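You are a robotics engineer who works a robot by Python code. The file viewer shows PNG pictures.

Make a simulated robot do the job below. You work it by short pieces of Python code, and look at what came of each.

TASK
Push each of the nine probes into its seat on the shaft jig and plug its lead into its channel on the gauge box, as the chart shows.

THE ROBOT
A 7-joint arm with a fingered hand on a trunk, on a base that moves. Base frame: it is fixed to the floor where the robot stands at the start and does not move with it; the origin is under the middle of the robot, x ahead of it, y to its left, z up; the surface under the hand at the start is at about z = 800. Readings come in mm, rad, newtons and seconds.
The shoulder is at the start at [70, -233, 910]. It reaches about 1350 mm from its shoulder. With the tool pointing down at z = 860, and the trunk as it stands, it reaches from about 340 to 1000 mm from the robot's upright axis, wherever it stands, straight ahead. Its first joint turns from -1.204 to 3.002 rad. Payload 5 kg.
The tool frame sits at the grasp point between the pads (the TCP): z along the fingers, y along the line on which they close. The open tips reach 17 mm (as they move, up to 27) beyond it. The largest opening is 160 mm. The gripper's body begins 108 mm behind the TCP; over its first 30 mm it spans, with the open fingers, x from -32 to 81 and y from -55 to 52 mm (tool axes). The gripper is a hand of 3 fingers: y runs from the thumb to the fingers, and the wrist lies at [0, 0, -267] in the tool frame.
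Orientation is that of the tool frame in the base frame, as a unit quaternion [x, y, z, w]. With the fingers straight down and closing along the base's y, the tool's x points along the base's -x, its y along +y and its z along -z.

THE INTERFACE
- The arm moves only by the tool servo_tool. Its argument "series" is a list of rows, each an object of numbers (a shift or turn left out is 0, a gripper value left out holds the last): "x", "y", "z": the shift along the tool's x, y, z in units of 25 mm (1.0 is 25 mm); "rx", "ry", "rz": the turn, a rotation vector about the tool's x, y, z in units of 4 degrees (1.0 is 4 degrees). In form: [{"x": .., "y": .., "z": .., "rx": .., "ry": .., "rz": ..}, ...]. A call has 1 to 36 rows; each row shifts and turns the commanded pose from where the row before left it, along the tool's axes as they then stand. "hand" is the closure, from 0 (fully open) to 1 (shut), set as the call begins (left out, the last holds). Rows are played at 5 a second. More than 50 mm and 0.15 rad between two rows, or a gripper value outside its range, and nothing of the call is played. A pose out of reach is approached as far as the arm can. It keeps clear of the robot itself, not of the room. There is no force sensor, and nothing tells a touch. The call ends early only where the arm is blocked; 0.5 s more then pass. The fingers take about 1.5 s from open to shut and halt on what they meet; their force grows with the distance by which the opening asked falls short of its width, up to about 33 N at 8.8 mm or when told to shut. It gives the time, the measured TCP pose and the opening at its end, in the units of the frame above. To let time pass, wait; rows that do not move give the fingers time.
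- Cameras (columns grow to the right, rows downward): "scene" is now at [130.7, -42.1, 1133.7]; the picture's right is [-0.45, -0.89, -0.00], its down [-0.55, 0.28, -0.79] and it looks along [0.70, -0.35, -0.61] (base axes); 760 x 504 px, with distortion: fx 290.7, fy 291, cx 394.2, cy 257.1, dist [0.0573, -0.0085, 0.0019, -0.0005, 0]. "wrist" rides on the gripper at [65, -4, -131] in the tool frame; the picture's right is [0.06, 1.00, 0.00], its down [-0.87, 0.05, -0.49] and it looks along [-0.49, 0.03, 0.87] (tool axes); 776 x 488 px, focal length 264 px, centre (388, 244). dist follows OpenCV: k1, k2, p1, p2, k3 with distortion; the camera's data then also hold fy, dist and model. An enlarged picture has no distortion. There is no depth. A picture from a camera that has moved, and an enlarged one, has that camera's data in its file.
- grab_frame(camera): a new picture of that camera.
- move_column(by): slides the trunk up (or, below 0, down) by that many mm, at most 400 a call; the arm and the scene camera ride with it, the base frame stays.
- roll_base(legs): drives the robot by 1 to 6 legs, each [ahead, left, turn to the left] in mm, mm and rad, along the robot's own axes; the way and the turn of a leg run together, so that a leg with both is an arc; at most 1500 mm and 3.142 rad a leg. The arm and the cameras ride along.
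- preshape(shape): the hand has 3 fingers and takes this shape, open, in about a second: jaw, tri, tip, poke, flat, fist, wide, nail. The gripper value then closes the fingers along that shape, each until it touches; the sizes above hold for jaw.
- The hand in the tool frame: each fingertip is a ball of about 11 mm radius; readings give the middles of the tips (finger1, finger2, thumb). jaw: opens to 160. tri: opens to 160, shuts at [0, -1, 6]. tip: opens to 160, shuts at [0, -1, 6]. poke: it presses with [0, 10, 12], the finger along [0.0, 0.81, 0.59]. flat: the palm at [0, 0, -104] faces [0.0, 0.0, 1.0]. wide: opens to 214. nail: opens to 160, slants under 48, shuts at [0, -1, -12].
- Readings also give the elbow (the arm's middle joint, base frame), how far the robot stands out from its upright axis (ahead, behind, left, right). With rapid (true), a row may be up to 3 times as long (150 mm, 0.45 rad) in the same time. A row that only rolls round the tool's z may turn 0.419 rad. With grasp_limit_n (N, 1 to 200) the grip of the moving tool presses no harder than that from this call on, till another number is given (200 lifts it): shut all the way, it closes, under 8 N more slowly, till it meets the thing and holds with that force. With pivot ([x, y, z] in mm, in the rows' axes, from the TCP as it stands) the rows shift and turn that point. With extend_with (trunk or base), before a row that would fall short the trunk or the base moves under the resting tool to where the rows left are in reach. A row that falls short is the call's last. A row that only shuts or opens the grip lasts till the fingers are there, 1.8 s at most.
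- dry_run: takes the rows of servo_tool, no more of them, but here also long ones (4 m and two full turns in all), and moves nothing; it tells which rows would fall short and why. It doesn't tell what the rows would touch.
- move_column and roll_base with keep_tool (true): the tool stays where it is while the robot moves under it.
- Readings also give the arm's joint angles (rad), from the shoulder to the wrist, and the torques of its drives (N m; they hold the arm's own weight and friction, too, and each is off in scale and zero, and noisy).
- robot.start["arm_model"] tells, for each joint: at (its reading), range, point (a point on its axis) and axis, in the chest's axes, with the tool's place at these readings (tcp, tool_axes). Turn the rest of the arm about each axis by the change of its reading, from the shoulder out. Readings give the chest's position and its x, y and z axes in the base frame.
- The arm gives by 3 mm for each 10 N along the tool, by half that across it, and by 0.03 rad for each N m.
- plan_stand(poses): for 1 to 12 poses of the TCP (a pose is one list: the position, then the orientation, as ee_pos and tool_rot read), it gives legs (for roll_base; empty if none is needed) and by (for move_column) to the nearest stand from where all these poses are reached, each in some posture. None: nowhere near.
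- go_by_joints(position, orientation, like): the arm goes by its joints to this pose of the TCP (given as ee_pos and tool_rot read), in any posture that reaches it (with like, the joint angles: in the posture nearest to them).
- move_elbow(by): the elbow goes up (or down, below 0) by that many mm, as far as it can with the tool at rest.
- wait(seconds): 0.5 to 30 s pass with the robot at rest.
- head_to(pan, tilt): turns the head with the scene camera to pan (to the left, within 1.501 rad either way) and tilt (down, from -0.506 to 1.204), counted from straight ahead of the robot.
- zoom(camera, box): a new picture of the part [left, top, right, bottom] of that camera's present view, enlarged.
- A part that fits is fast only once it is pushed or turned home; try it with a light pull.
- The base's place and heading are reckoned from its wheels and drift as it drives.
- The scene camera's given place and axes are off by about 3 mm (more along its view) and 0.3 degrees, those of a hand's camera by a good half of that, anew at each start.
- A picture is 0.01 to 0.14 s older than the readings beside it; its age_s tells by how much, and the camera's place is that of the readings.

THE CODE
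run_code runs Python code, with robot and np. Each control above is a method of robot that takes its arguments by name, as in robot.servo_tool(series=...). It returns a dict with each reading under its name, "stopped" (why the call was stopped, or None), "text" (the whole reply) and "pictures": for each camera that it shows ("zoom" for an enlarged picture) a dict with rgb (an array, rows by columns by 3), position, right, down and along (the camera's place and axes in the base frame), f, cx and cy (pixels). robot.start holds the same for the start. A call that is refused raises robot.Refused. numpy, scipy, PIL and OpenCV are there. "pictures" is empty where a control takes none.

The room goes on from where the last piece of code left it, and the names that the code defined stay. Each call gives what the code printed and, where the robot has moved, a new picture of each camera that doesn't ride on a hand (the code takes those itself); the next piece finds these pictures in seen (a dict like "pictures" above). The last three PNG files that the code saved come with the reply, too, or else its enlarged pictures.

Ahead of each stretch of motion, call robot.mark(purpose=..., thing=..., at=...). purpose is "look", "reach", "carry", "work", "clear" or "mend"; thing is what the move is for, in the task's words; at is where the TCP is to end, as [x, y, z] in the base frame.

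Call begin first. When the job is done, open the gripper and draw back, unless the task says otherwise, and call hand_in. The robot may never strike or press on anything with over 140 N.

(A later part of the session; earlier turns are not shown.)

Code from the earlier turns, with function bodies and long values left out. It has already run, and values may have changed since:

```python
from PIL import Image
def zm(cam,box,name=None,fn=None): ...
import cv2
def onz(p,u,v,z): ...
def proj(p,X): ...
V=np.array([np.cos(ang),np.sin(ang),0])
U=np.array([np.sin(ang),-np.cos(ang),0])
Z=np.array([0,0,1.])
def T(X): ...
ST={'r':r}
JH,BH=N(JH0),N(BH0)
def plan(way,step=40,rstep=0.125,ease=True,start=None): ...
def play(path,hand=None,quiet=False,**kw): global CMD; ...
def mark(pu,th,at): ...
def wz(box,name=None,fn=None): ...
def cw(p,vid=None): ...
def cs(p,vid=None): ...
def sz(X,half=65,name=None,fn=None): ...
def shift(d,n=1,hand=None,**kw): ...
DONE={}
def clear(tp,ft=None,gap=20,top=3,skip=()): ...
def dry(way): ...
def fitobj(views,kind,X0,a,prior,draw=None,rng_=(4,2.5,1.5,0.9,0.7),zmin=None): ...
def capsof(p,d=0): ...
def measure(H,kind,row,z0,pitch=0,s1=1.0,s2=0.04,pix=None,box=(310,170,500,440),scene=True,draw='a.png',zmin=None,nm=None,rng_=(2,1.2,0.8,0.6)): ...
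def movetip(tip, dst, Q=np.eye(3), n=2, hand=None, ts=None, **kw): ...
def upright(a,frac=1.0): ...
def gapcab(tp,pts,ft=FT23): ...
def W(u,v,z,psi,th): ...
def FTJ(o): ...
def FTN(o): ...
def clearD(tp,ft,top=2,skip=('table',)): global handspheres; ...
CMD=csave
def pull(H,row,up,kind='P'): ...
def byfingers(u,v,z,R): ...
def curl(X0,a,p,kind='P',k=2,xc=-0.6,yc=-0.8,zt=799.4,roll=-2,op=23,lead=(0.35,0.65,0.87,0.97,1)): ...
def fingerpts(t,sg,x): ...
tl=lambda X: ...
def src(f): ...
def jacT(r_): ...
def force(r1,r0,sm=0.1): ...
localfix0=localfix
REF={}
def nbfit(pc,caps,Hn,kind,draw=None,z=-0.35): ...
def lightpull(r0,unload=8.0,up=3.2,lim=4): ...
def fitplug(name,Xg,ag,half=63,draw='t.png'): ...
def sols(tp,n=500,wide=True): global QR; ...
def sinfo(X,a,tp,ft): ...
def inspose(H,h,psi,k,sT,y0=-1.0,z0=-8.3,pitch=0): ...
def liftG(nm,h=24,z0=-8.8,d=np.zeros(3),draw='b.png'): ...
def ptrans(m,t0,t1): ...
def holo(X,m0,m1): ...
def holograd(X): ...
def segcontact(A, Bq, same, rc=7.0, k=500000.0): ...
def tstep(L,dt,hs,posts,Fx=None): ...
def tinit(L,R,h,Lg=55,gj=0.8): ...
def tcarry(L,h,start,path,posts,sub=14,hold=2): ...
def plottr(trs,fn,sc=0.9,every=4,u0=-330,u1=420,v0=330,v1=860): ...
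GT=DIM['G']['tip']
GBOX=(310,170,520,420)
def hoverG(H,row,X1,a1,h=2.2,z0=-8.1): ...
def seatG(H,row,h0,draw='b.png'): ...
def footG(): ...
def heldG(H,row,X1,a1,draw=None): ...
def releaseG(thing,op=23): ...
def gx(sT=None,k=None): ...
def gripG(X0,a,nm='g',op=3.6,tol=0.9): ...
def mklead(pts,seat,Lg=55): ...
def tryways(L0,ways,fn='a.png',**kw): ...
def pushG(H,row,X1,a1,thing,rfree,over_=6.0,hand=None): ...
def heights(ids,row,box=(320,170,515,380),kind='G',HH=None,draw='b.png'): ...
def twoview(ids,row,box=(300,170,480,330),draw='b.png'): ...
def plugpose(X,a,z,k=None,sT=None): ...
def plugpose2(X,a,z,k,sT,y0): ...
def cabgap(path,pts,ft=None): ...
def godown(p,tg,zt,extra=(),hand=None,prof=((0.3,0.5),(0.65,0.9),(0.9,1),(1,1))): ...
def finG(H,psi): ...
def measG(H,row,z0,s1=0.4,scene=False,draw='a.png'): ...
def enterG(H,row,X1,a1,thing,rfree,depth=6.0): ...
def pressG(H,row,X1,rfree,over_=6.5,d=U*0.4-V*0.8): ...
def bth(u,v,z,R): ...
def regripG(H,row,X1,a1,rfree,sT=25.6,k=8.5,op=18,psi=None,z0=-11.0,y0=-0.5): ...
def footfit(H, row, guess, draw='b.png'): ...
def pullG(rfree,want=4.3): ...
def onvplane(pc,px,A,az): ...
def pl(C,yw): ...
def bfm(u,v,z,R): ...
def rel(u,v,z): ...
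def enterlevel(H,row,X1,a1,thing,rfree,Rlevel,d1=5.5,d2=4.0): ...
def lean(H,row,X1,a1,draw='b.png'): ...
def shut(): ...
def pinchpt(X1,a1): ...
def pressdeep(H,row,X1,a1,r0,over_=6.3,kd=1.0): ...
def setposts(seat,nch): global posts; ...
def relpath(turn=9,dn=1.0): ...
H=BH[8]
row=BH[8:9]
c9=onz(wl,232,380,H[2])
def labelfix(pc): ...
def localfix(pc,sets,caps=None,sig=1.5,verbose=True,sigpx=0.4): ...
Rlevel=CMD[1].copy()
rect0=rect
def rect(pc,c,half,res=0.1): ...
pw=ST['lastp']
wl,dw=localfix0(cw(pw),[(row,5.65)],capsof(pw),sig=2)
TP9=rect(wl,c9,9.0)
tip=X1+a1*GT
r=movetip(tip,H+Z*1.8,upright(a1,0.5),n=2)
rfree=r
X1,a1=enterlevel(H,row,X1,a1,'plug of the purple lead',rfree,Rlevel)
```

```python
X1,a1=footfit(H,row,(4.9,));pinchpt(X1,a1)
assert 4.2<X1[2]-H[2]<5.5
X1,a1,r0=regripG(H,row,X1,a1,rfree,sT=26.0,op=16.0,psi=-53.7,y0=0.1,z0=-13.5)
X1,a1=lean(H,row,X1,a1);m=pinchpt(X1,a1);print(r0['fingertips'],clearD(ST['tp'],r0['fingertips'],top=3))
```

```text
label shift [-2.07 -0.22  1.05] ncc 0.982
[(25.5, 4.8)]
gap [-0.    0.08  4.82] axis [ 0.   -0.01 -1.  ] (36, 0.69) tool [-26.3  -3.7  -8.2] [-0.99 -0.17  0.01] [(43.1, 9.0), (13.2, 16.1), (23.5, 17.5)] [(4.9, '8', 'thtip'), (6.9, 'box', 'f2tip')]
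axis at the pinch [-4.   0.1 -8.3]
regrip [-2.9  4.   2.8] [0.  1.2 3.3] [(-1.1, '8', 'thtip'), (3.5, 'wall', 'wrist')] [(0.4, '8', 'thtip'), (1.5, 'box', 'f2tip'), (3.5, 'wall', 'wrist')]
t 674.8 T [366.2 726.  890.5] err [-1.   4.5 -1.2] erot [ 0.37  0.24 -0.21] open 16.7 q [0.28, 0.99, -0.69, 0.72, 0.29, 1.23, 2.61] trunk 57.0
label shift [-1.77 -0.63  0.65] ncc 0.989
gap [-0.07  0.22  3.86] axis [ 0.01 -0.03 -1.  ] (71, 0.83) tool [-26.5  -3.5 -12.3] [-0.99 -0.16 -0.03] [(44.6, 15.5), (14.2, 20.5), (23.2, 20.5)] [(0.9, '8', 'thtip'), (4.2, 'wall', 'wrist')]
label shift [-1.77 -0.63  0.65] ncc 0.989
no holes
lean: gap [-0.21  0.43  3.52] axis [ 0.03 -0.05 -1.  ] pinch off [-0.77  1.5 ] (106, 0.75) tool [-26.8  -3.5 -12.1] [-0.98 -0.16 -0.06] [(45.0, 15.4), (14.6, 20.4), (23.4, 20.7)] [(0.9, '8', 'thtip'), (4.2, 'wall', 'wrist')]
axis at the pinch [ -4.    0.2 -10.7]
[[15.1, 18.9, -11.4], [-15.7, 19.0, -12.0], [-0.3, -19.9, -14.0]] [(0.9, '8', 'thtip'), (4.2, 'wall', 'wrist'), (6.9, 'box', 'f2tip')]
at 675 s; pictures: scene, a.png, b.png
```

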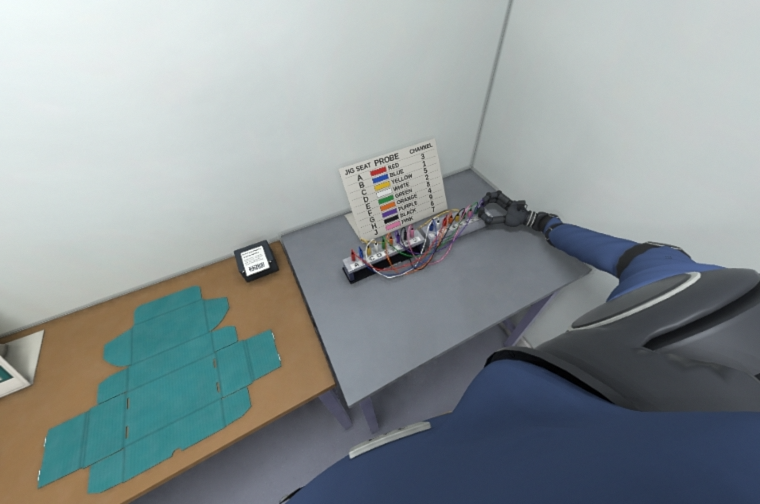

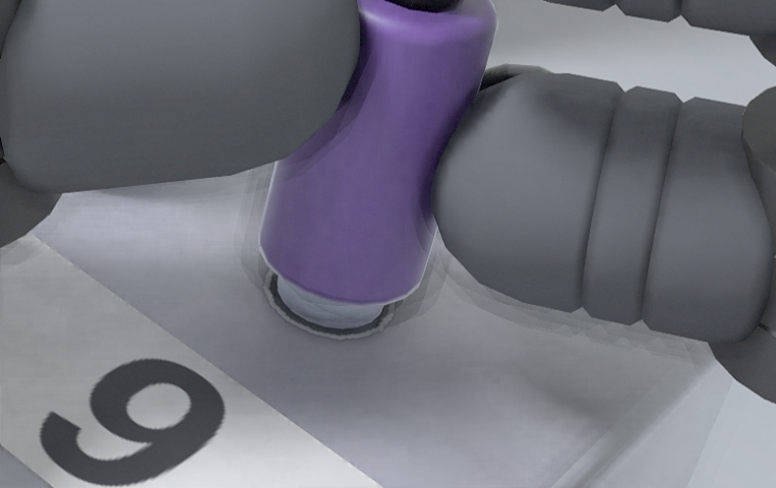

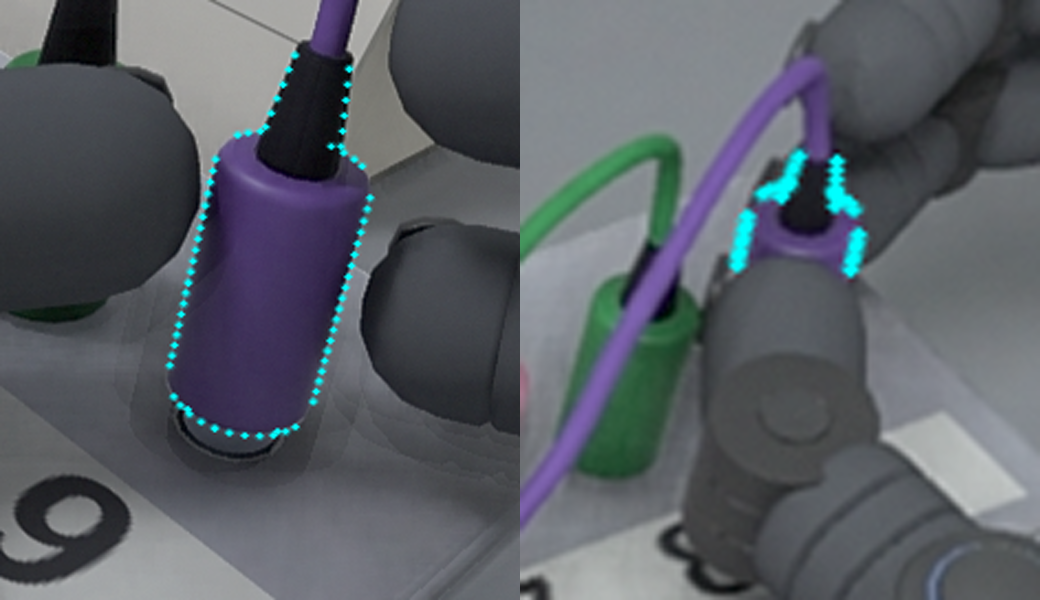

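```python
p0,R_=CMD;zt_=R_[:,2].copy();zt_[2]=0
r0=play([(p0+zt_*1.3,R_)])
r=shut()
X1,a1=lean(H,row,X1,a1);pinchpt(X1,a1);print(force(r,r0)[0])
```

```text
t 675.2 T [364.5 724.6 889.2] err [-1.8  2.1 -2.5] erot [ 0.45  0.09 -0.21] open 16.6 q [0.28, 0.99, -0.69, 0.72, 0.29, 1.22, 2.61] trunk 57.0
676.2 8.7 [[14.7, 13.3, -11.0], [-14.9, 14.0, -12.4], [-0.4, -15.7, -15.0]]
label shift [-1.71  0.37  1.39] ncc 0.991
no holes
lean: gap [-0.11  0.4   4.03] axis [ 0.02 -0.03 -1.  ] pinch off [-0.42  1.  ] (76, 0.78) tool [-27.8  -3.4 -13.4] [-0.99 -0.16 -0.03] [(44.6, 9.8), (15.5, 15.1), (25.0, 16.7)] [(1.6, '8', 'thtip'), (5.3, 'wall', 'wrist')]
axis at the pinch [ -4.    0.4 -12.6]
[ 2.1  0.5 -1.2]
at 676 s; pictures: scene, b.png
```

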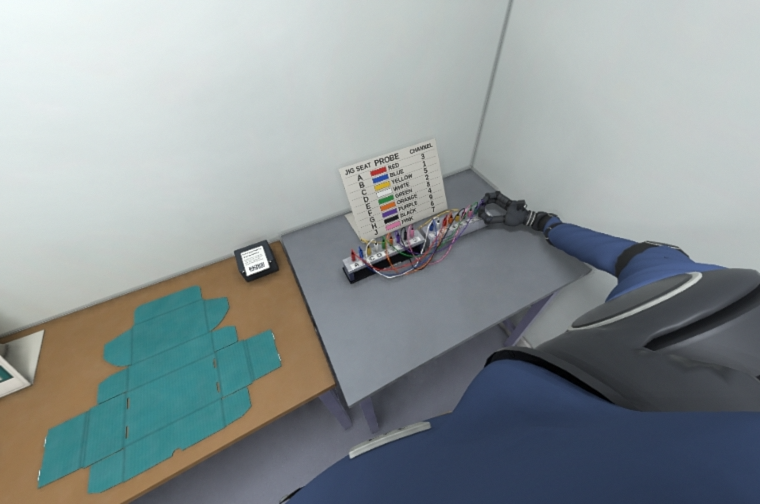

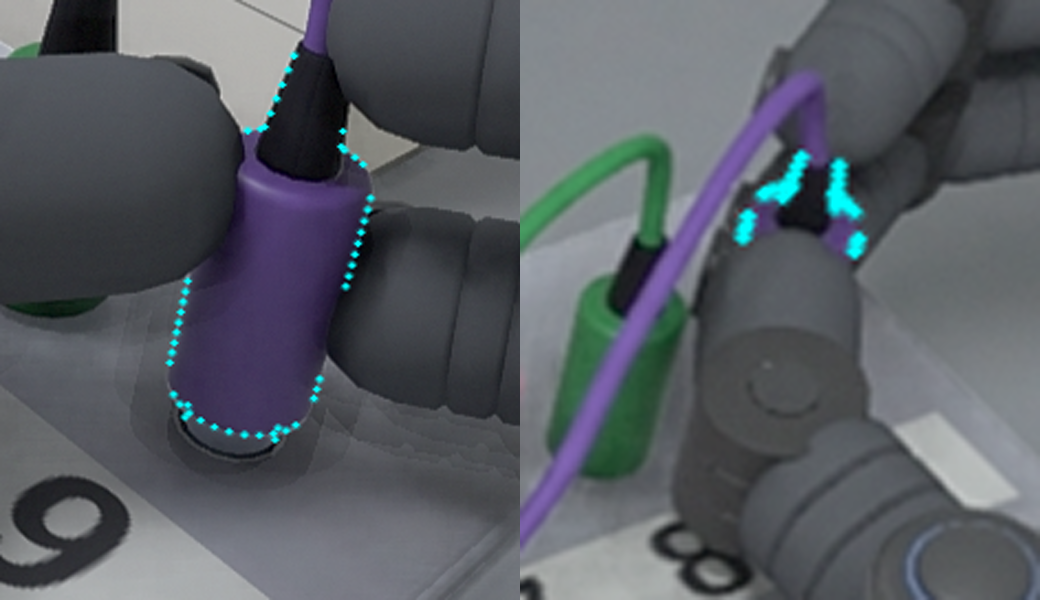

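```python
mark('work','plug of the purple lead',CMD[0]-Z*5)
X1,a1=pressdeep(H,row,X1,a1,r0,over_=7.4,kd=0.8)
```

```text
t 677.4 T [365.  724.3 886.1] err [-2.   3.2  6.6] erot [ 0.51  0.12 -0.03] open 7.8 q [0.3, 0.97, -0.7, 0.68, 0.28, 1.24, 2.59] trunk 57.0
[ 0.3 -0.6  0. ] [  3.3   3.6 -19.7] [[14.7, 13.3, -11.0], [-15.0, 13.9, -12.1], [0.3, -15.8, -14.3]]
label shift [-0.46  0.59  0.82] ncc 0.986
[(46.0, -0.4), (46.0, -0.4), (45.5, -0.4), (26.1, 2.3)]
gap [ 0.09  0.12 -0.43] axis [-0. -0. -1.] (49, 0.88) tool [-26.4  -3.5 -13.6] [-0.99 -0.16 -0.  ] [(43.3, 10.2), (14.1, 15.4), (24.4, 16.5)] [(1.1, '8', 'thtip'), (2.5, 'box', 'f2tip')]
label shift [-0.38  0.62  0.79] ncc 0.986
no holes
lean: gap [ 0.1   0.22 -0.65] axis [ 0.   -0.01 -1.  ] pinch off [0.06 0.49] (75, 0.77) tool [-26.6  -3.5 -13.5] [-0.99 -0.16 -0.01] [(43.5, 10.0), (14.3, 15.3), (24.5, 16.6)] [(1.1, '8', 'thtip'), (2.4, 'box', 'f2tip')]
at 677 s; pictures: scene, a.png, b.png
```

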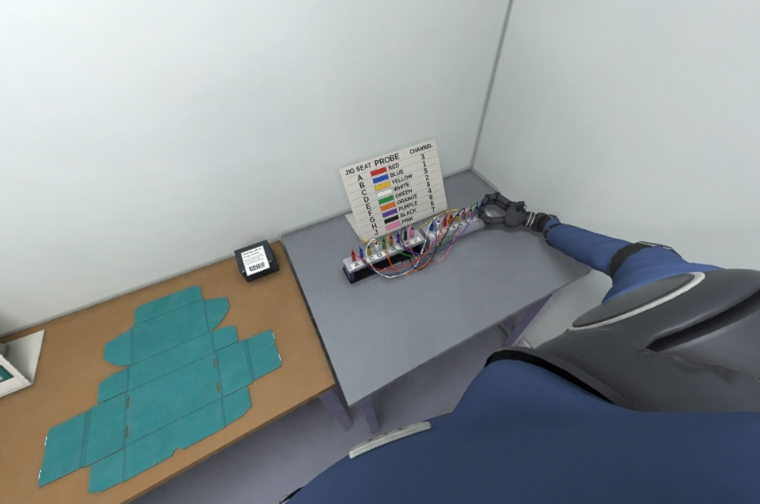

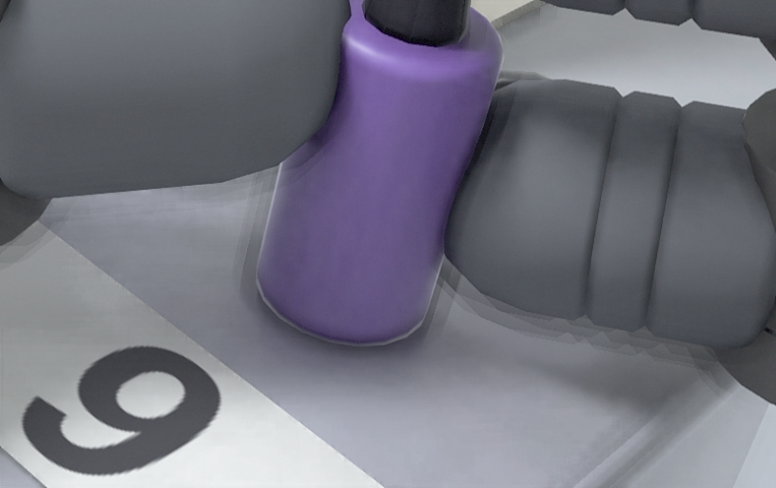

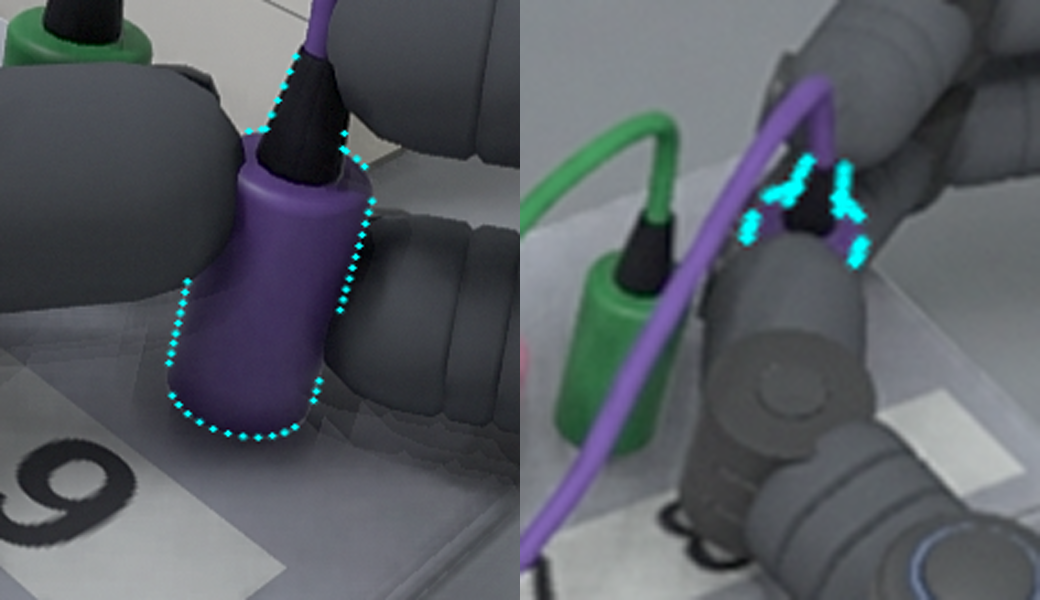

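```python
g0=X1[2]-H[2]
f=pullG(r0,want=7.6); X1,a1=footfit(H,row,(0,)); g1=X1[2]-H[2];print(g0,g1)
w=relpath(turn=10);off=ST['tp'][0]-CMD[0];off[2]=0
print([clearD((x[0]+off,x[1]),FTN(16),top=2,skip=('table','box')) for x in w]);print(dry(w)[:80])
```

```text
t 678.1 T [364.9 724.7 886.3] err [-2.1  3.6 -3.6] erot [ 0.11  0.37 -0.14] open 7.8 q [0.28, 0.99, -0.69, 0.72, 0.27, 1.23, 2.6] trunk 57.0
pull [2.2 1.  2. ]
label shift [-1.6   0.1   1.17] ncc 0.983
[(42.7, -0.5)]
gap [ 0.04  0.1  -0.55] axis [-0.01  0.   -1.  ] (47, 0.79) tool [-26.9  -3.4 -13.4] [-0.99 -0.16  0.01] [(44.0, 9.9), (14.5, 15.3), (24.9, 16.6)] [(1.2, '8', 'thtip'), (2.7, 'box', 'f2tip')]
-0.6542026271722534 -0.5451847064322237
[[(-1.2, '8', 'thtip'), (4.0, 'wall', 'wrist')], [(-0.2, '8', 'thtip'), (3.4, 'wall', 'wrist')], [(5.2, '8', 'thtip'), (5.7, 'wall', 'wrist')], [(12.4, 'wall', 'wrist'), (17.1, '8', 'thtip')], [(24.7, 'wall', 'wrist'), (36.3, '8', 'thtip')]]
every row is in reach
fingertips at the last pose, as now bent (base frame): [[5
at 678 s; pictures: scene, a.png
```

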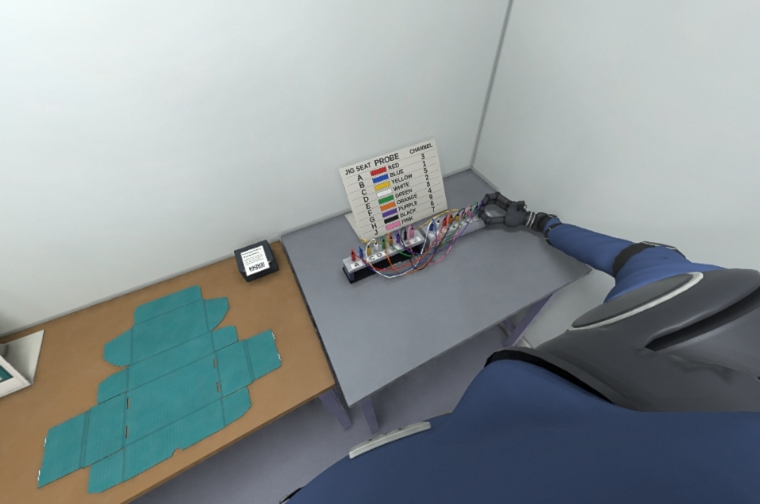

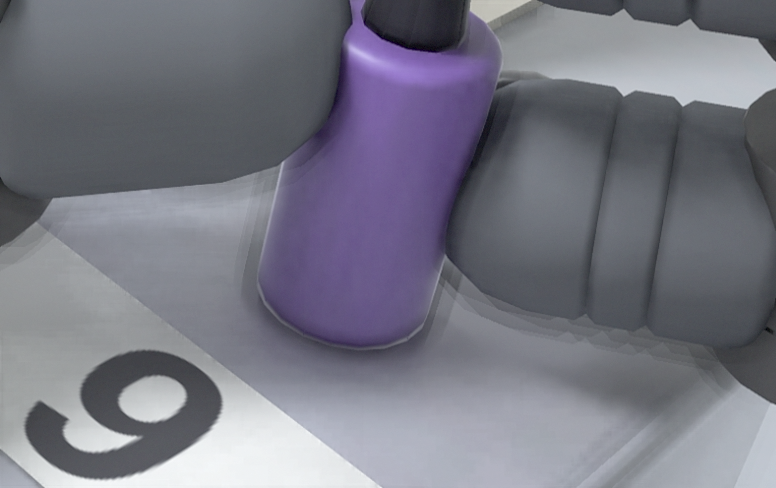

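```python
r=shift(Z*0.8);f=force(r,r0)[0];print(f)
X1,a1=footfit(H,row,(0,));g1=X1[2]-H[2];print(g0,g1)
if g1<0.1 and f[2]>3.3:
    w=relpath(turn=10,dn=1.5)
    mark('clear','plug of the purple lead',w[-1][0]);r=play(w,hand=1-15.5/160,grasp_limit_n=200);print(r['fingertips'],r['opening'])
    DONE['9']=(H.copy(),'G');REF['on']=False
    p=zm('scene',[335,195,505,300],'ov','a.png')
    p=zm('scene',[420,195,500,248],'ov2','b.png')
    p=wz((230,100,520,400),'w');Image.fromarray(p['rgb']).save('c.png')
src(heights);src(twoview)
```

```text
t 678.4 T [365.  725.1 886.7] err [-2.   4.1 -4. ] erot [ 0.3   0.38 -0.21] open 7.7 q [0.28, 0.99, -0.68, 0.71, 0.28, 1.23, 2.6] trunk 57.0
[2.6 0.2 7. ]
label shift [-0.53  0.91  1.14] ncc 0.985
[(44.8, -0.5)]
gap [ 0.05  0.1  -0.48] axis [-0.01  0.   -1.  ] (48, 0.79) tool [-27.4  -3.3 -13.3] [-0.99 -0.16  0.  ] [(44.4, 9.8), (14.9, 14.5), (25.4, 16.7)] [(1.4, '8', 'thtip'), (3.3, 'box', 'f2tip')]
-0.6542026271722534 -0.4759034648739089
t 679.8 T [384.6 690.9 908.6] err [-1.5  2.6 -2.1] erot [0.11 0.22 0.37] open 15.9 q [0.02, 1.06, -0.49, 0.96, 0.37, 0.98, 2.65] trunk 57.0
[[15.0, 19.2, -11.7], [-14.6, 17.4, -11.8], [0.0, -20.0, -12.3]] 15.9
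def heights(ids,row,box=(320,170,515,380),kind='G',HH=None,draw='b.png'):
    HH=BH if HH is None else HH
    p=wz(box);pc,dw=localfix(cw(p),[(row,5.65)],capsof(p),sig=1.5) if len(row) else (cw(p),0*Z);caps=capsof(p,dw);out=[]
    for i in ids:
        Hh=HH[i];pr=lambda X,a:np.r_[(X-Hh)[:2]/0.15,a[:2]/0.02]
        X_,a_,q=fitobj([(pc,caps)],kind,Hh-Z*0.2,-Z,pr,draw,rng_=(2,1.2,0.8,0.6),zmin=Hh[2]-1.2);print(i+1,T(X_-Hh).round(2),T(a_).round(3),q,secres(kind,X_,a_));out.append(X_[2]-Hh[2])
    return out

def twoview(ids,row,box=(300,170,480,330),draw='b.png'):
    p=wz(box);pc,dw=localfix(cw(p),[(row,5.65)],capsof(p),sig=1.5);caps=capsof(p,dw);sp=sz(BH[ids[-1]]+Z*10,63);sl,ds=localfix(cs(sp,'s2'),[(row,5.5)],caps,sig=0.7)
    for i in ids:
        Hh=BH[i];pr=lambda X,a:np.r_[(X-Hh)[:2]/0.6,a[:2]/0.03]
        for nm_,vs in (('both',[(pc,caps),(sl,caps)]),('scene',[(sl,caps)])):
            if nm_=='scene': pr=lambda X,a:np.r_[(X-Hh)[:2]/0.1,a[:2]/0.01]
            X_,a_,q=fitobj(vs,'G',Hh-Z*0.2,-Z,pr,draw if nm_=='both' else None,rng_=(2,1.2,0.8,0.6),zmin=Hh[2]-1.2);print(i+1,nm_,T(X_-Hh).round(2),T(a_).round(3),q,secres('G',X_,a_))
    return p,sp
at 680 s; pictures: scene, a.png, b.png, c.png
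```

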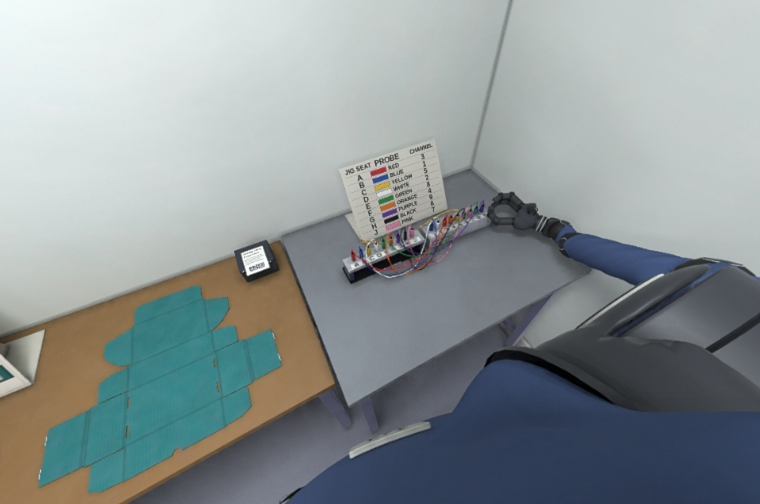

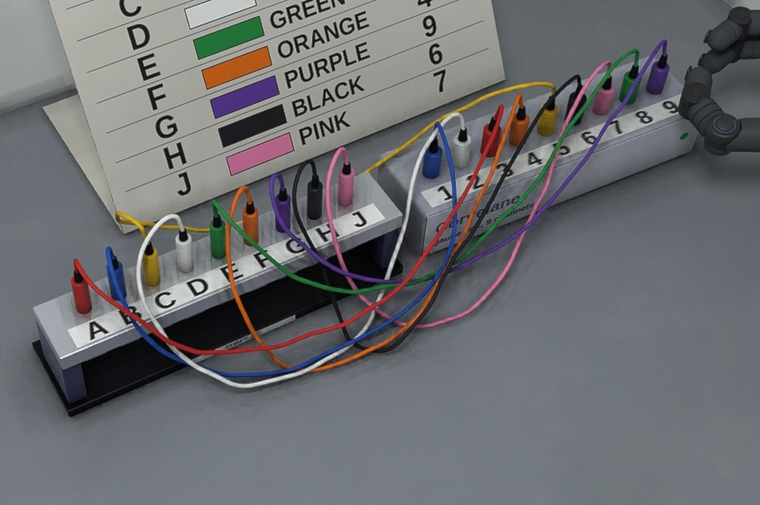

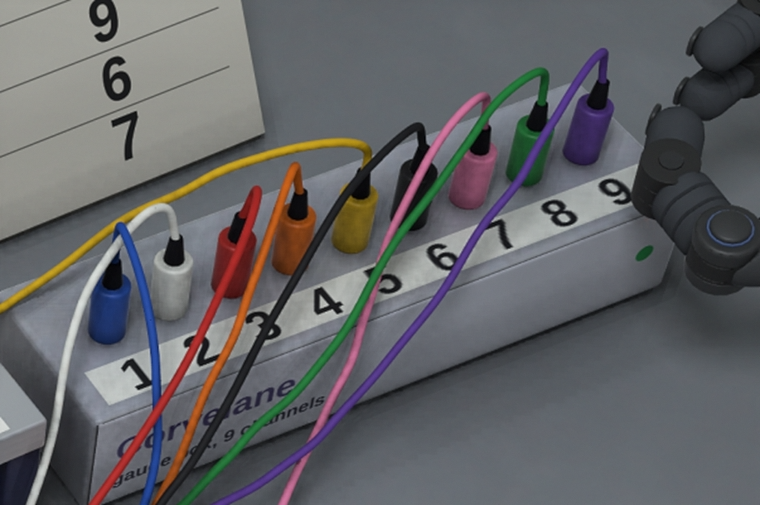

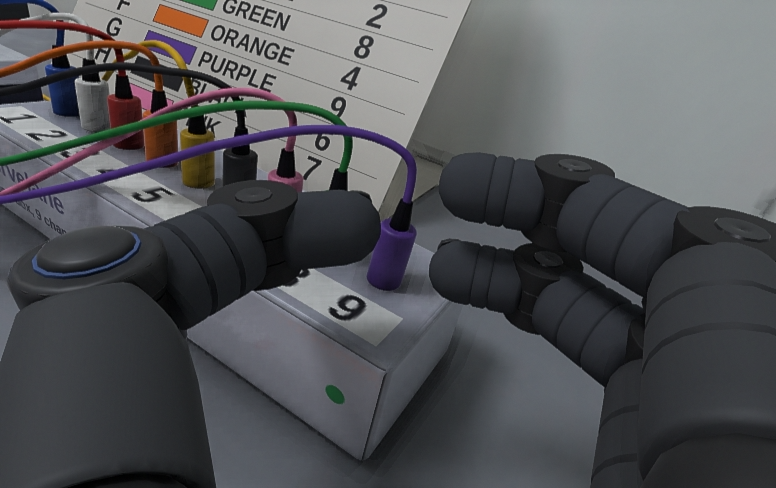

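```python
purl=np.array([(371.5,713,901),(368,711,920),(350,700,917),(320,682,895),(270,655,860),(200,635,835)],float)
way=[W(385,620,935,-66,88),W(320,520,945,-66,88),W(240,480,940,-62,88)]
path=plan(way,step=42);print(len(path),dry(path)[:200])
for i,x in enumerate(path):
    op=min(16+(0.25+0.2*(i+1))*107,160)
    ft=FTN(op) if op<48 else FTJ(op)
    print(i,round(op),gapcab(x,purl,ft),clear(x,ft,top=2))
print(gapcab(tuple(CMD),purl,FTN(43)))
```

```text
9 every row is in reach
fingertips at the last pose, as now bent (base frame): [[364.0, -408.0, 953.0], [363.0, -407.0, 923.0], [357.0, -370.0, 938.0]]
0 64 (18.5, 'thtip') [(22.7, 'wall', 'wrist'), (38.2, '9', 'f2tip')]
1 86 (48.9, 'thtip') [(27.0, 'wall', 'wrist'), (54.4, 'box', 'f2tip')]
2 107 (86.7, 'thtip') [(32.4, 'wall', 'wrist'), (67.3, 'box', 'f2tip')]
3 128 (107.9, 'f2tip') [(47.5, 'wall', 'wrist'), (83.2, 'box', 'f2tip')]
4 150 (124.6, 'f2tip') [(73.7, 'wall', 'wrist'), (93.1, 'table', 'pack')]
5 160 (134.7, 'f2tip') [(93.9, 'table', 'pack'), (100.3, 'wall', 'wrist')]
6 160 (137.8, 'f2tip') [(92.7, 'table', 'pack'), (125.3, 'wall', 'wrist')]
7 160 (137.6, 'f2tip') [(90.4, 'table', 'pack'), (142.9, 'box', 'f2tip')]
8 160 (136.6, 'f2tip') [(89.0, 'table', 'pack'), (146.0, 'box', 'f2tip')]
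(25.4, 'thtip')
at 680 s; pictures: scene
```

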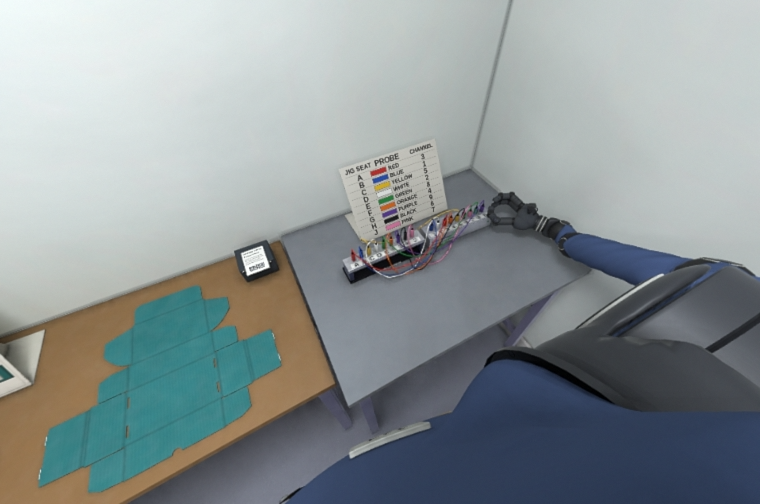

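```python
mark('clear','gauge box and leads',path[-1][0])
r=play(path,hand=0.0);print(r['fingertips'],T(np.array(r['elbow'])))
p=robot.grab_frame(camera='wrist')['pictures']['wrist'];Image.fromarray(p['rgb']).save('a.png')
for nm_,c in (('box',BH[4]+Z*15),('jig',JH[4]+Z*15)): print(nm_,proj(cw(p),c).round())
print(proj(cw(p),np.array([JH[0],JH[8],BH[0],BH[8]])).round())
```

```text
t 682.7 T [238.  481.8 939.1] err [-2.   1.8 -0.9] erot [ 0.03  0.26 -0.08] open 159.3 q [-0.82, 1.23, -0.15, 1.6, 0.73, 0.7, 2.78] trunk 57.0
[[15.7, 90.2, 5.9], [-14.9, 91.2, 7.1], [0.0, -91.7, 4.6]] [ 335.53  -77.84 1332.3 ]
box [[477. 203.]]
jig [[292. 151.]]
[[249. 149.]
 [347. 171.]
 [399. 193.]
 [575. 240.]]
at 683 s; pictures: scene, a.png
```

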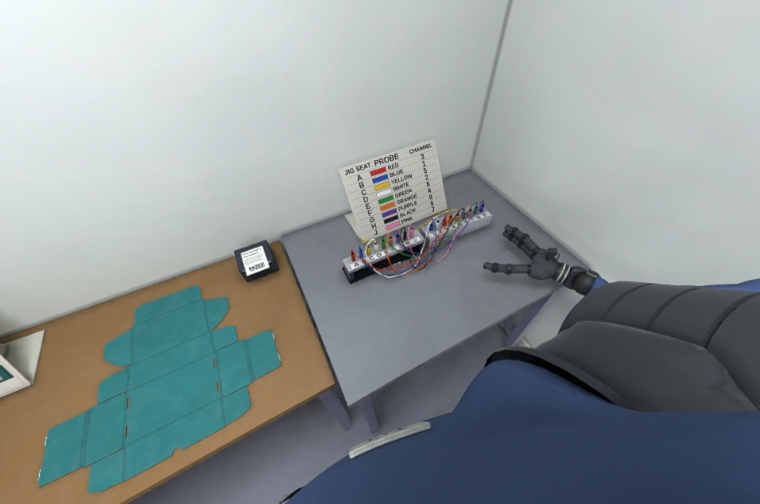

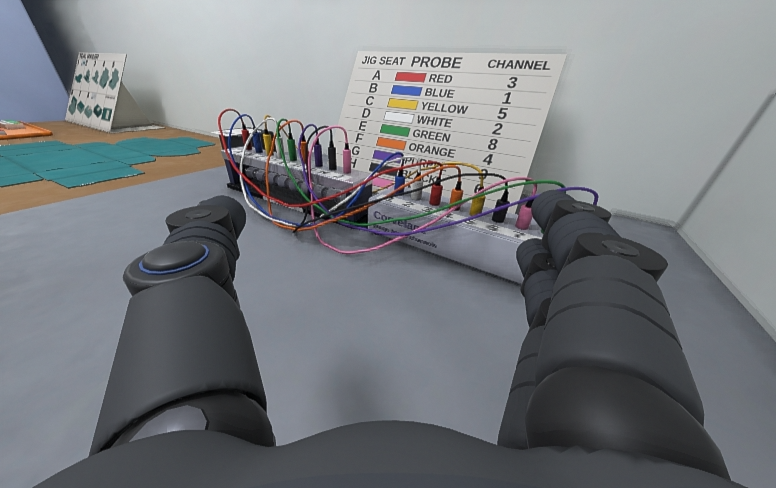

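```python
def big(p,fn,k=2): Image.fromarray(cv2.resize(p['rgb'],None,fx=k,fy=k,interpolation=cv2.INTER_CUBIC)).save(fn)
pj=wz((232,105,364,188),'fj');big(pj,'a.png')
pb=wz((385,160,545,250),'fb');big(pb,'b.png')
ps=zm('scene',[340,130,500,285],'fs');big(ps,'c.png',2)
```

```text
at 683 s; pictures: a.png, b.png, c.png
```

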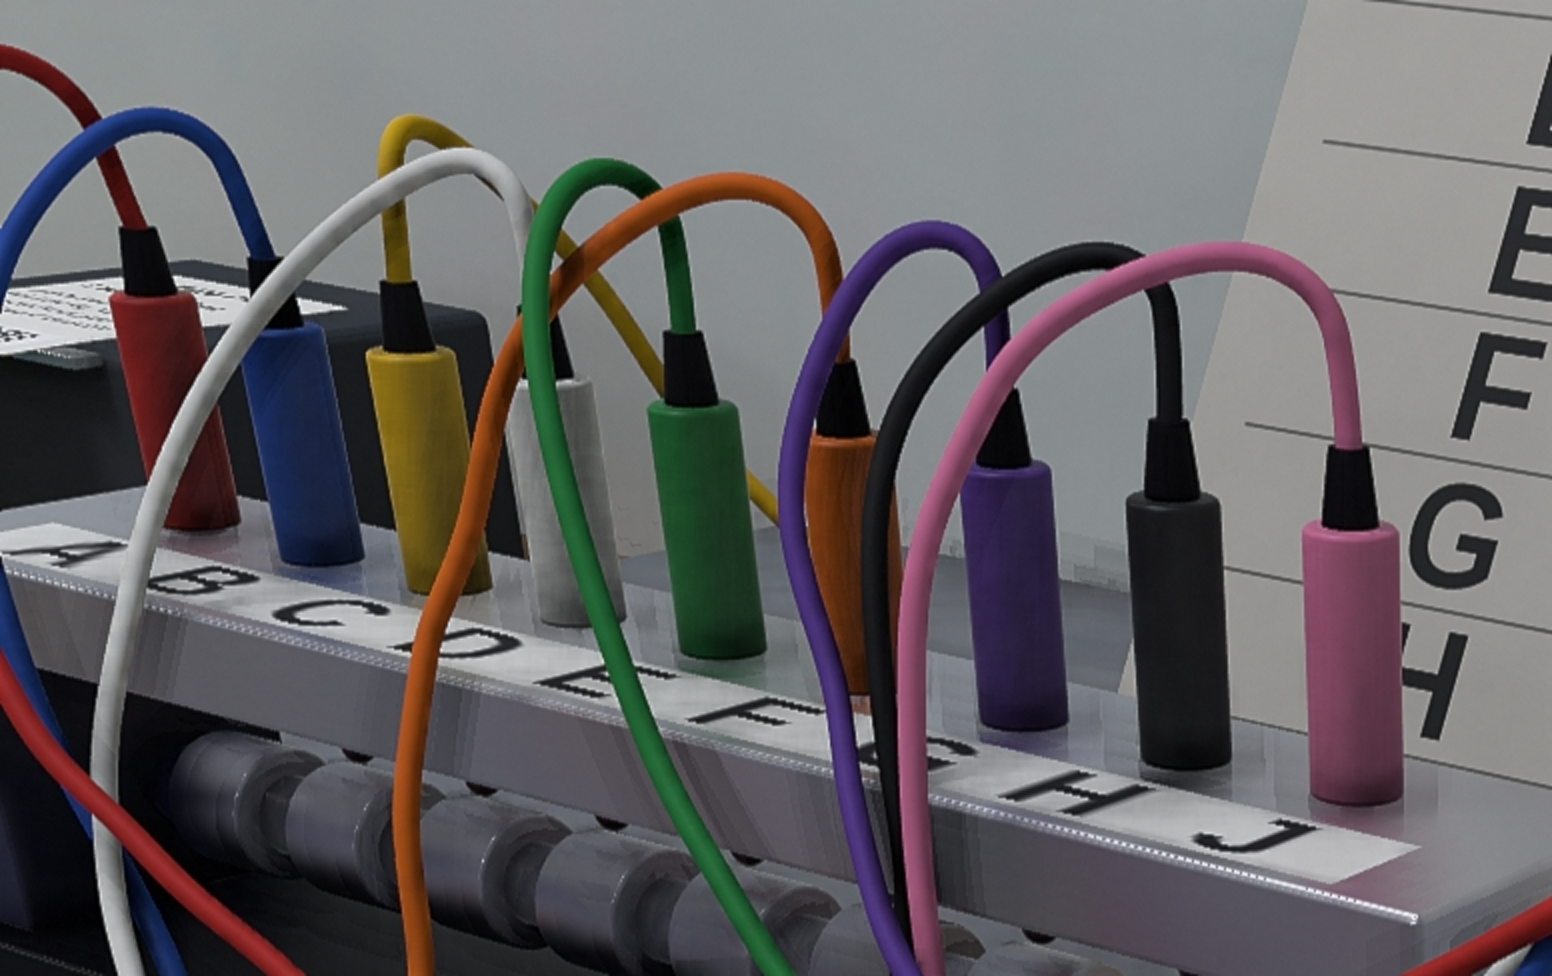

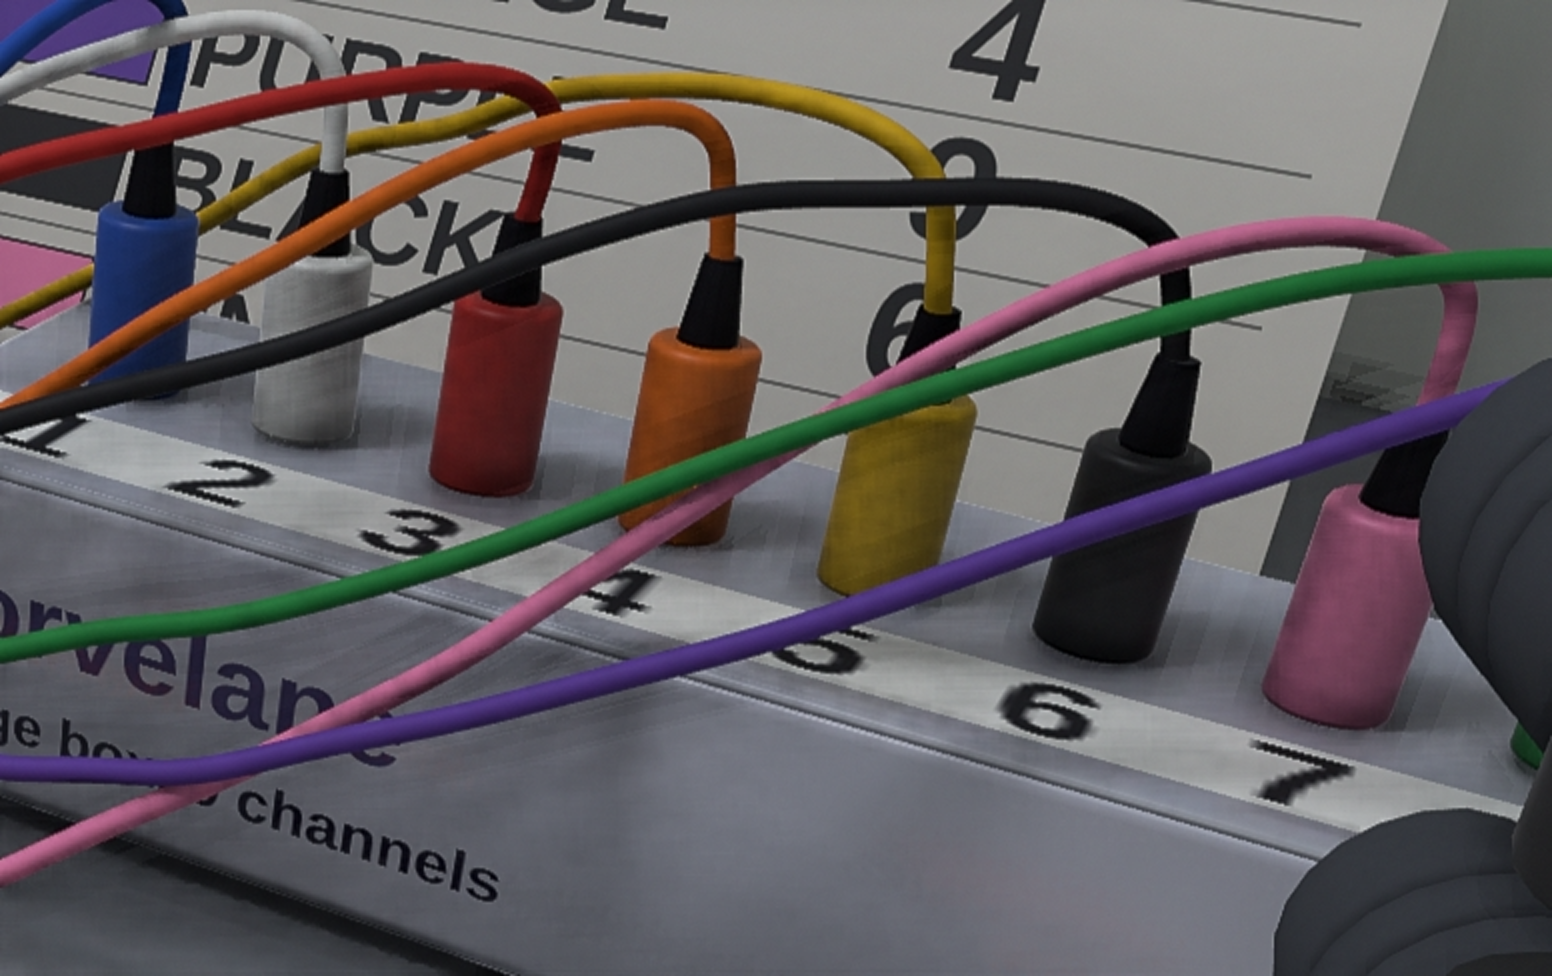

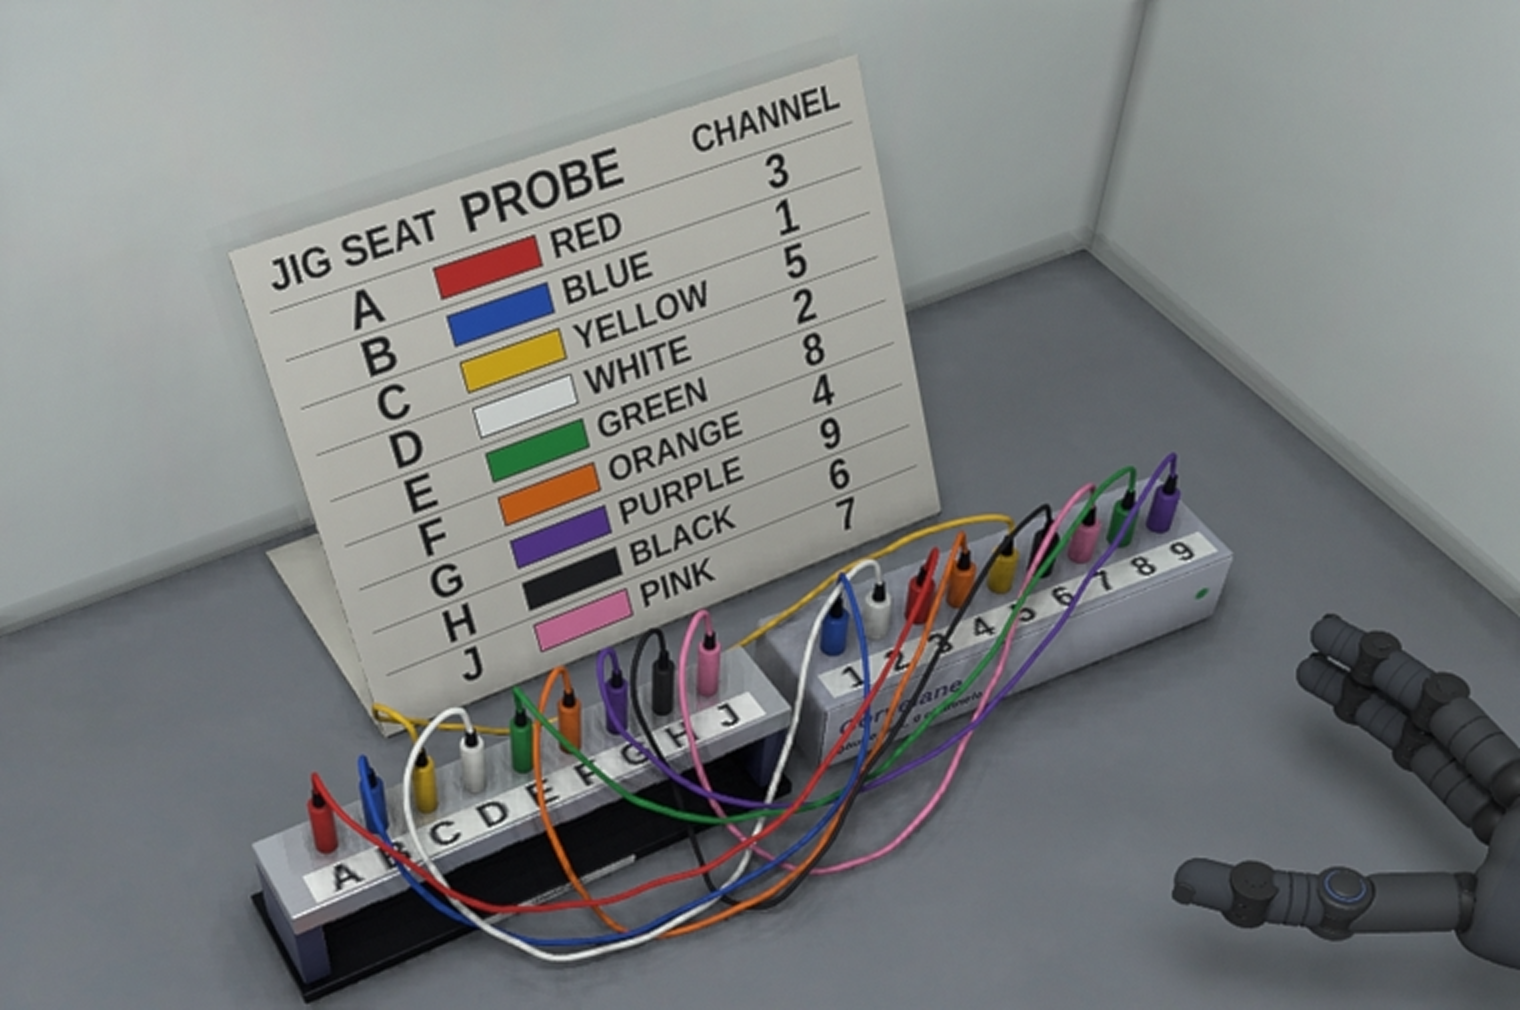

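```python
def rowcheck(pc,caps,HH,kind,ids,nm):
    # common camera offset from free fits, then heights with the foot tied to the seat
    ds=[]
    for i in ids:
        Hh=HH[i];ry=Hh-np.array(pc['position']);ry/=np.linalg.norm(ry)
        pr=lambda X,a:np.r_[((X-Hh)@ry)/0.1,a[:2]/0.02]
        try:
            X_,a_,q=fitobj([(pc,caps)],kind,Hh-Z*0.3,-Z,pr,None,rng_=(4,3,2,1.2,0.8,0.6),zmin=Hh[2]-8)
        except Exception as e: print(i,e);continue
        up=Z-ry*(Z@ry);h=((X_-Hh)@up)/(up@up);ds.append((i,h,q))
    I=np.array([d[0] for d in ds]);Hs=np.array([d[1] for d in ds]);c=np.polyfit(I,Hs,1)
    print(nm,'height',Hs.round(1).tolist(),'off line',(Hs-np.polyval(c,I)).round(1).tolist(),[d[2][0] for d in ds])
rowcheck(cw(pj),capsof(pj),JH,'P',range(9),'probes wrist')
rowcheck(cw(pb),capsof(pb),BH,'G',range(7),'plugs wrist')
s1=sz(JH[4]+Z*15,63);rowcheck(cs(s1,'s2'),[],JH,'P',range(9),'probes scene');big(s1,'a.png')
s2_=sz(BH[4]+Z*12,45);rowcheck(cs(s2_,'s2'),[],BH,'G',range(9),'plugs scene');big(s2_,'b.png')
```

```text
probes wrist height [-1.2, -2.4, -2.3, -2.5, -2.3, -2.4, -2.4, -2.5, -1.9] off line [0.8, -0.3, -0.2, -0.3, -0.1, -0.2, -0.1, -0.1, 0.5] [89, 87, 87, 85, 87, 87, 85, 88, 88]
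plugs wrist height [-2.4, -2.7, -2.5, -2.4, -2.8, -2.4, -2.7] off line [0.1, -0.2, 0.0, 0.2, -0.2, 0.2, -0.0] [75, 74, 74, 74, 76, 75, 52]
probes scene height [0.7, -0.7, -0.4, -0.2, -0.3, -0.7, -0.4, -0.5, -0.3] off line [0.7, -0.6, -0.2, 0.0, -0.0, -0.3, 0.0, 0.0, 0.3] [89, 88, 89, 88, 89, 89, 87, 89, 87]
plugs scene height [-0.1, 0.8, -0.5, 0.2, -0.6, -0.4, -0.9, 0.1, 0.1] off line [-0.1, 0.8, -0.5, 0.3, -0.4, -0.2, -0.6, 0.4, 0.4] [75, 77, 74, 77, 75, 75, 75, 76, 76]
at 683 s; pictures: a.png, b.png
```

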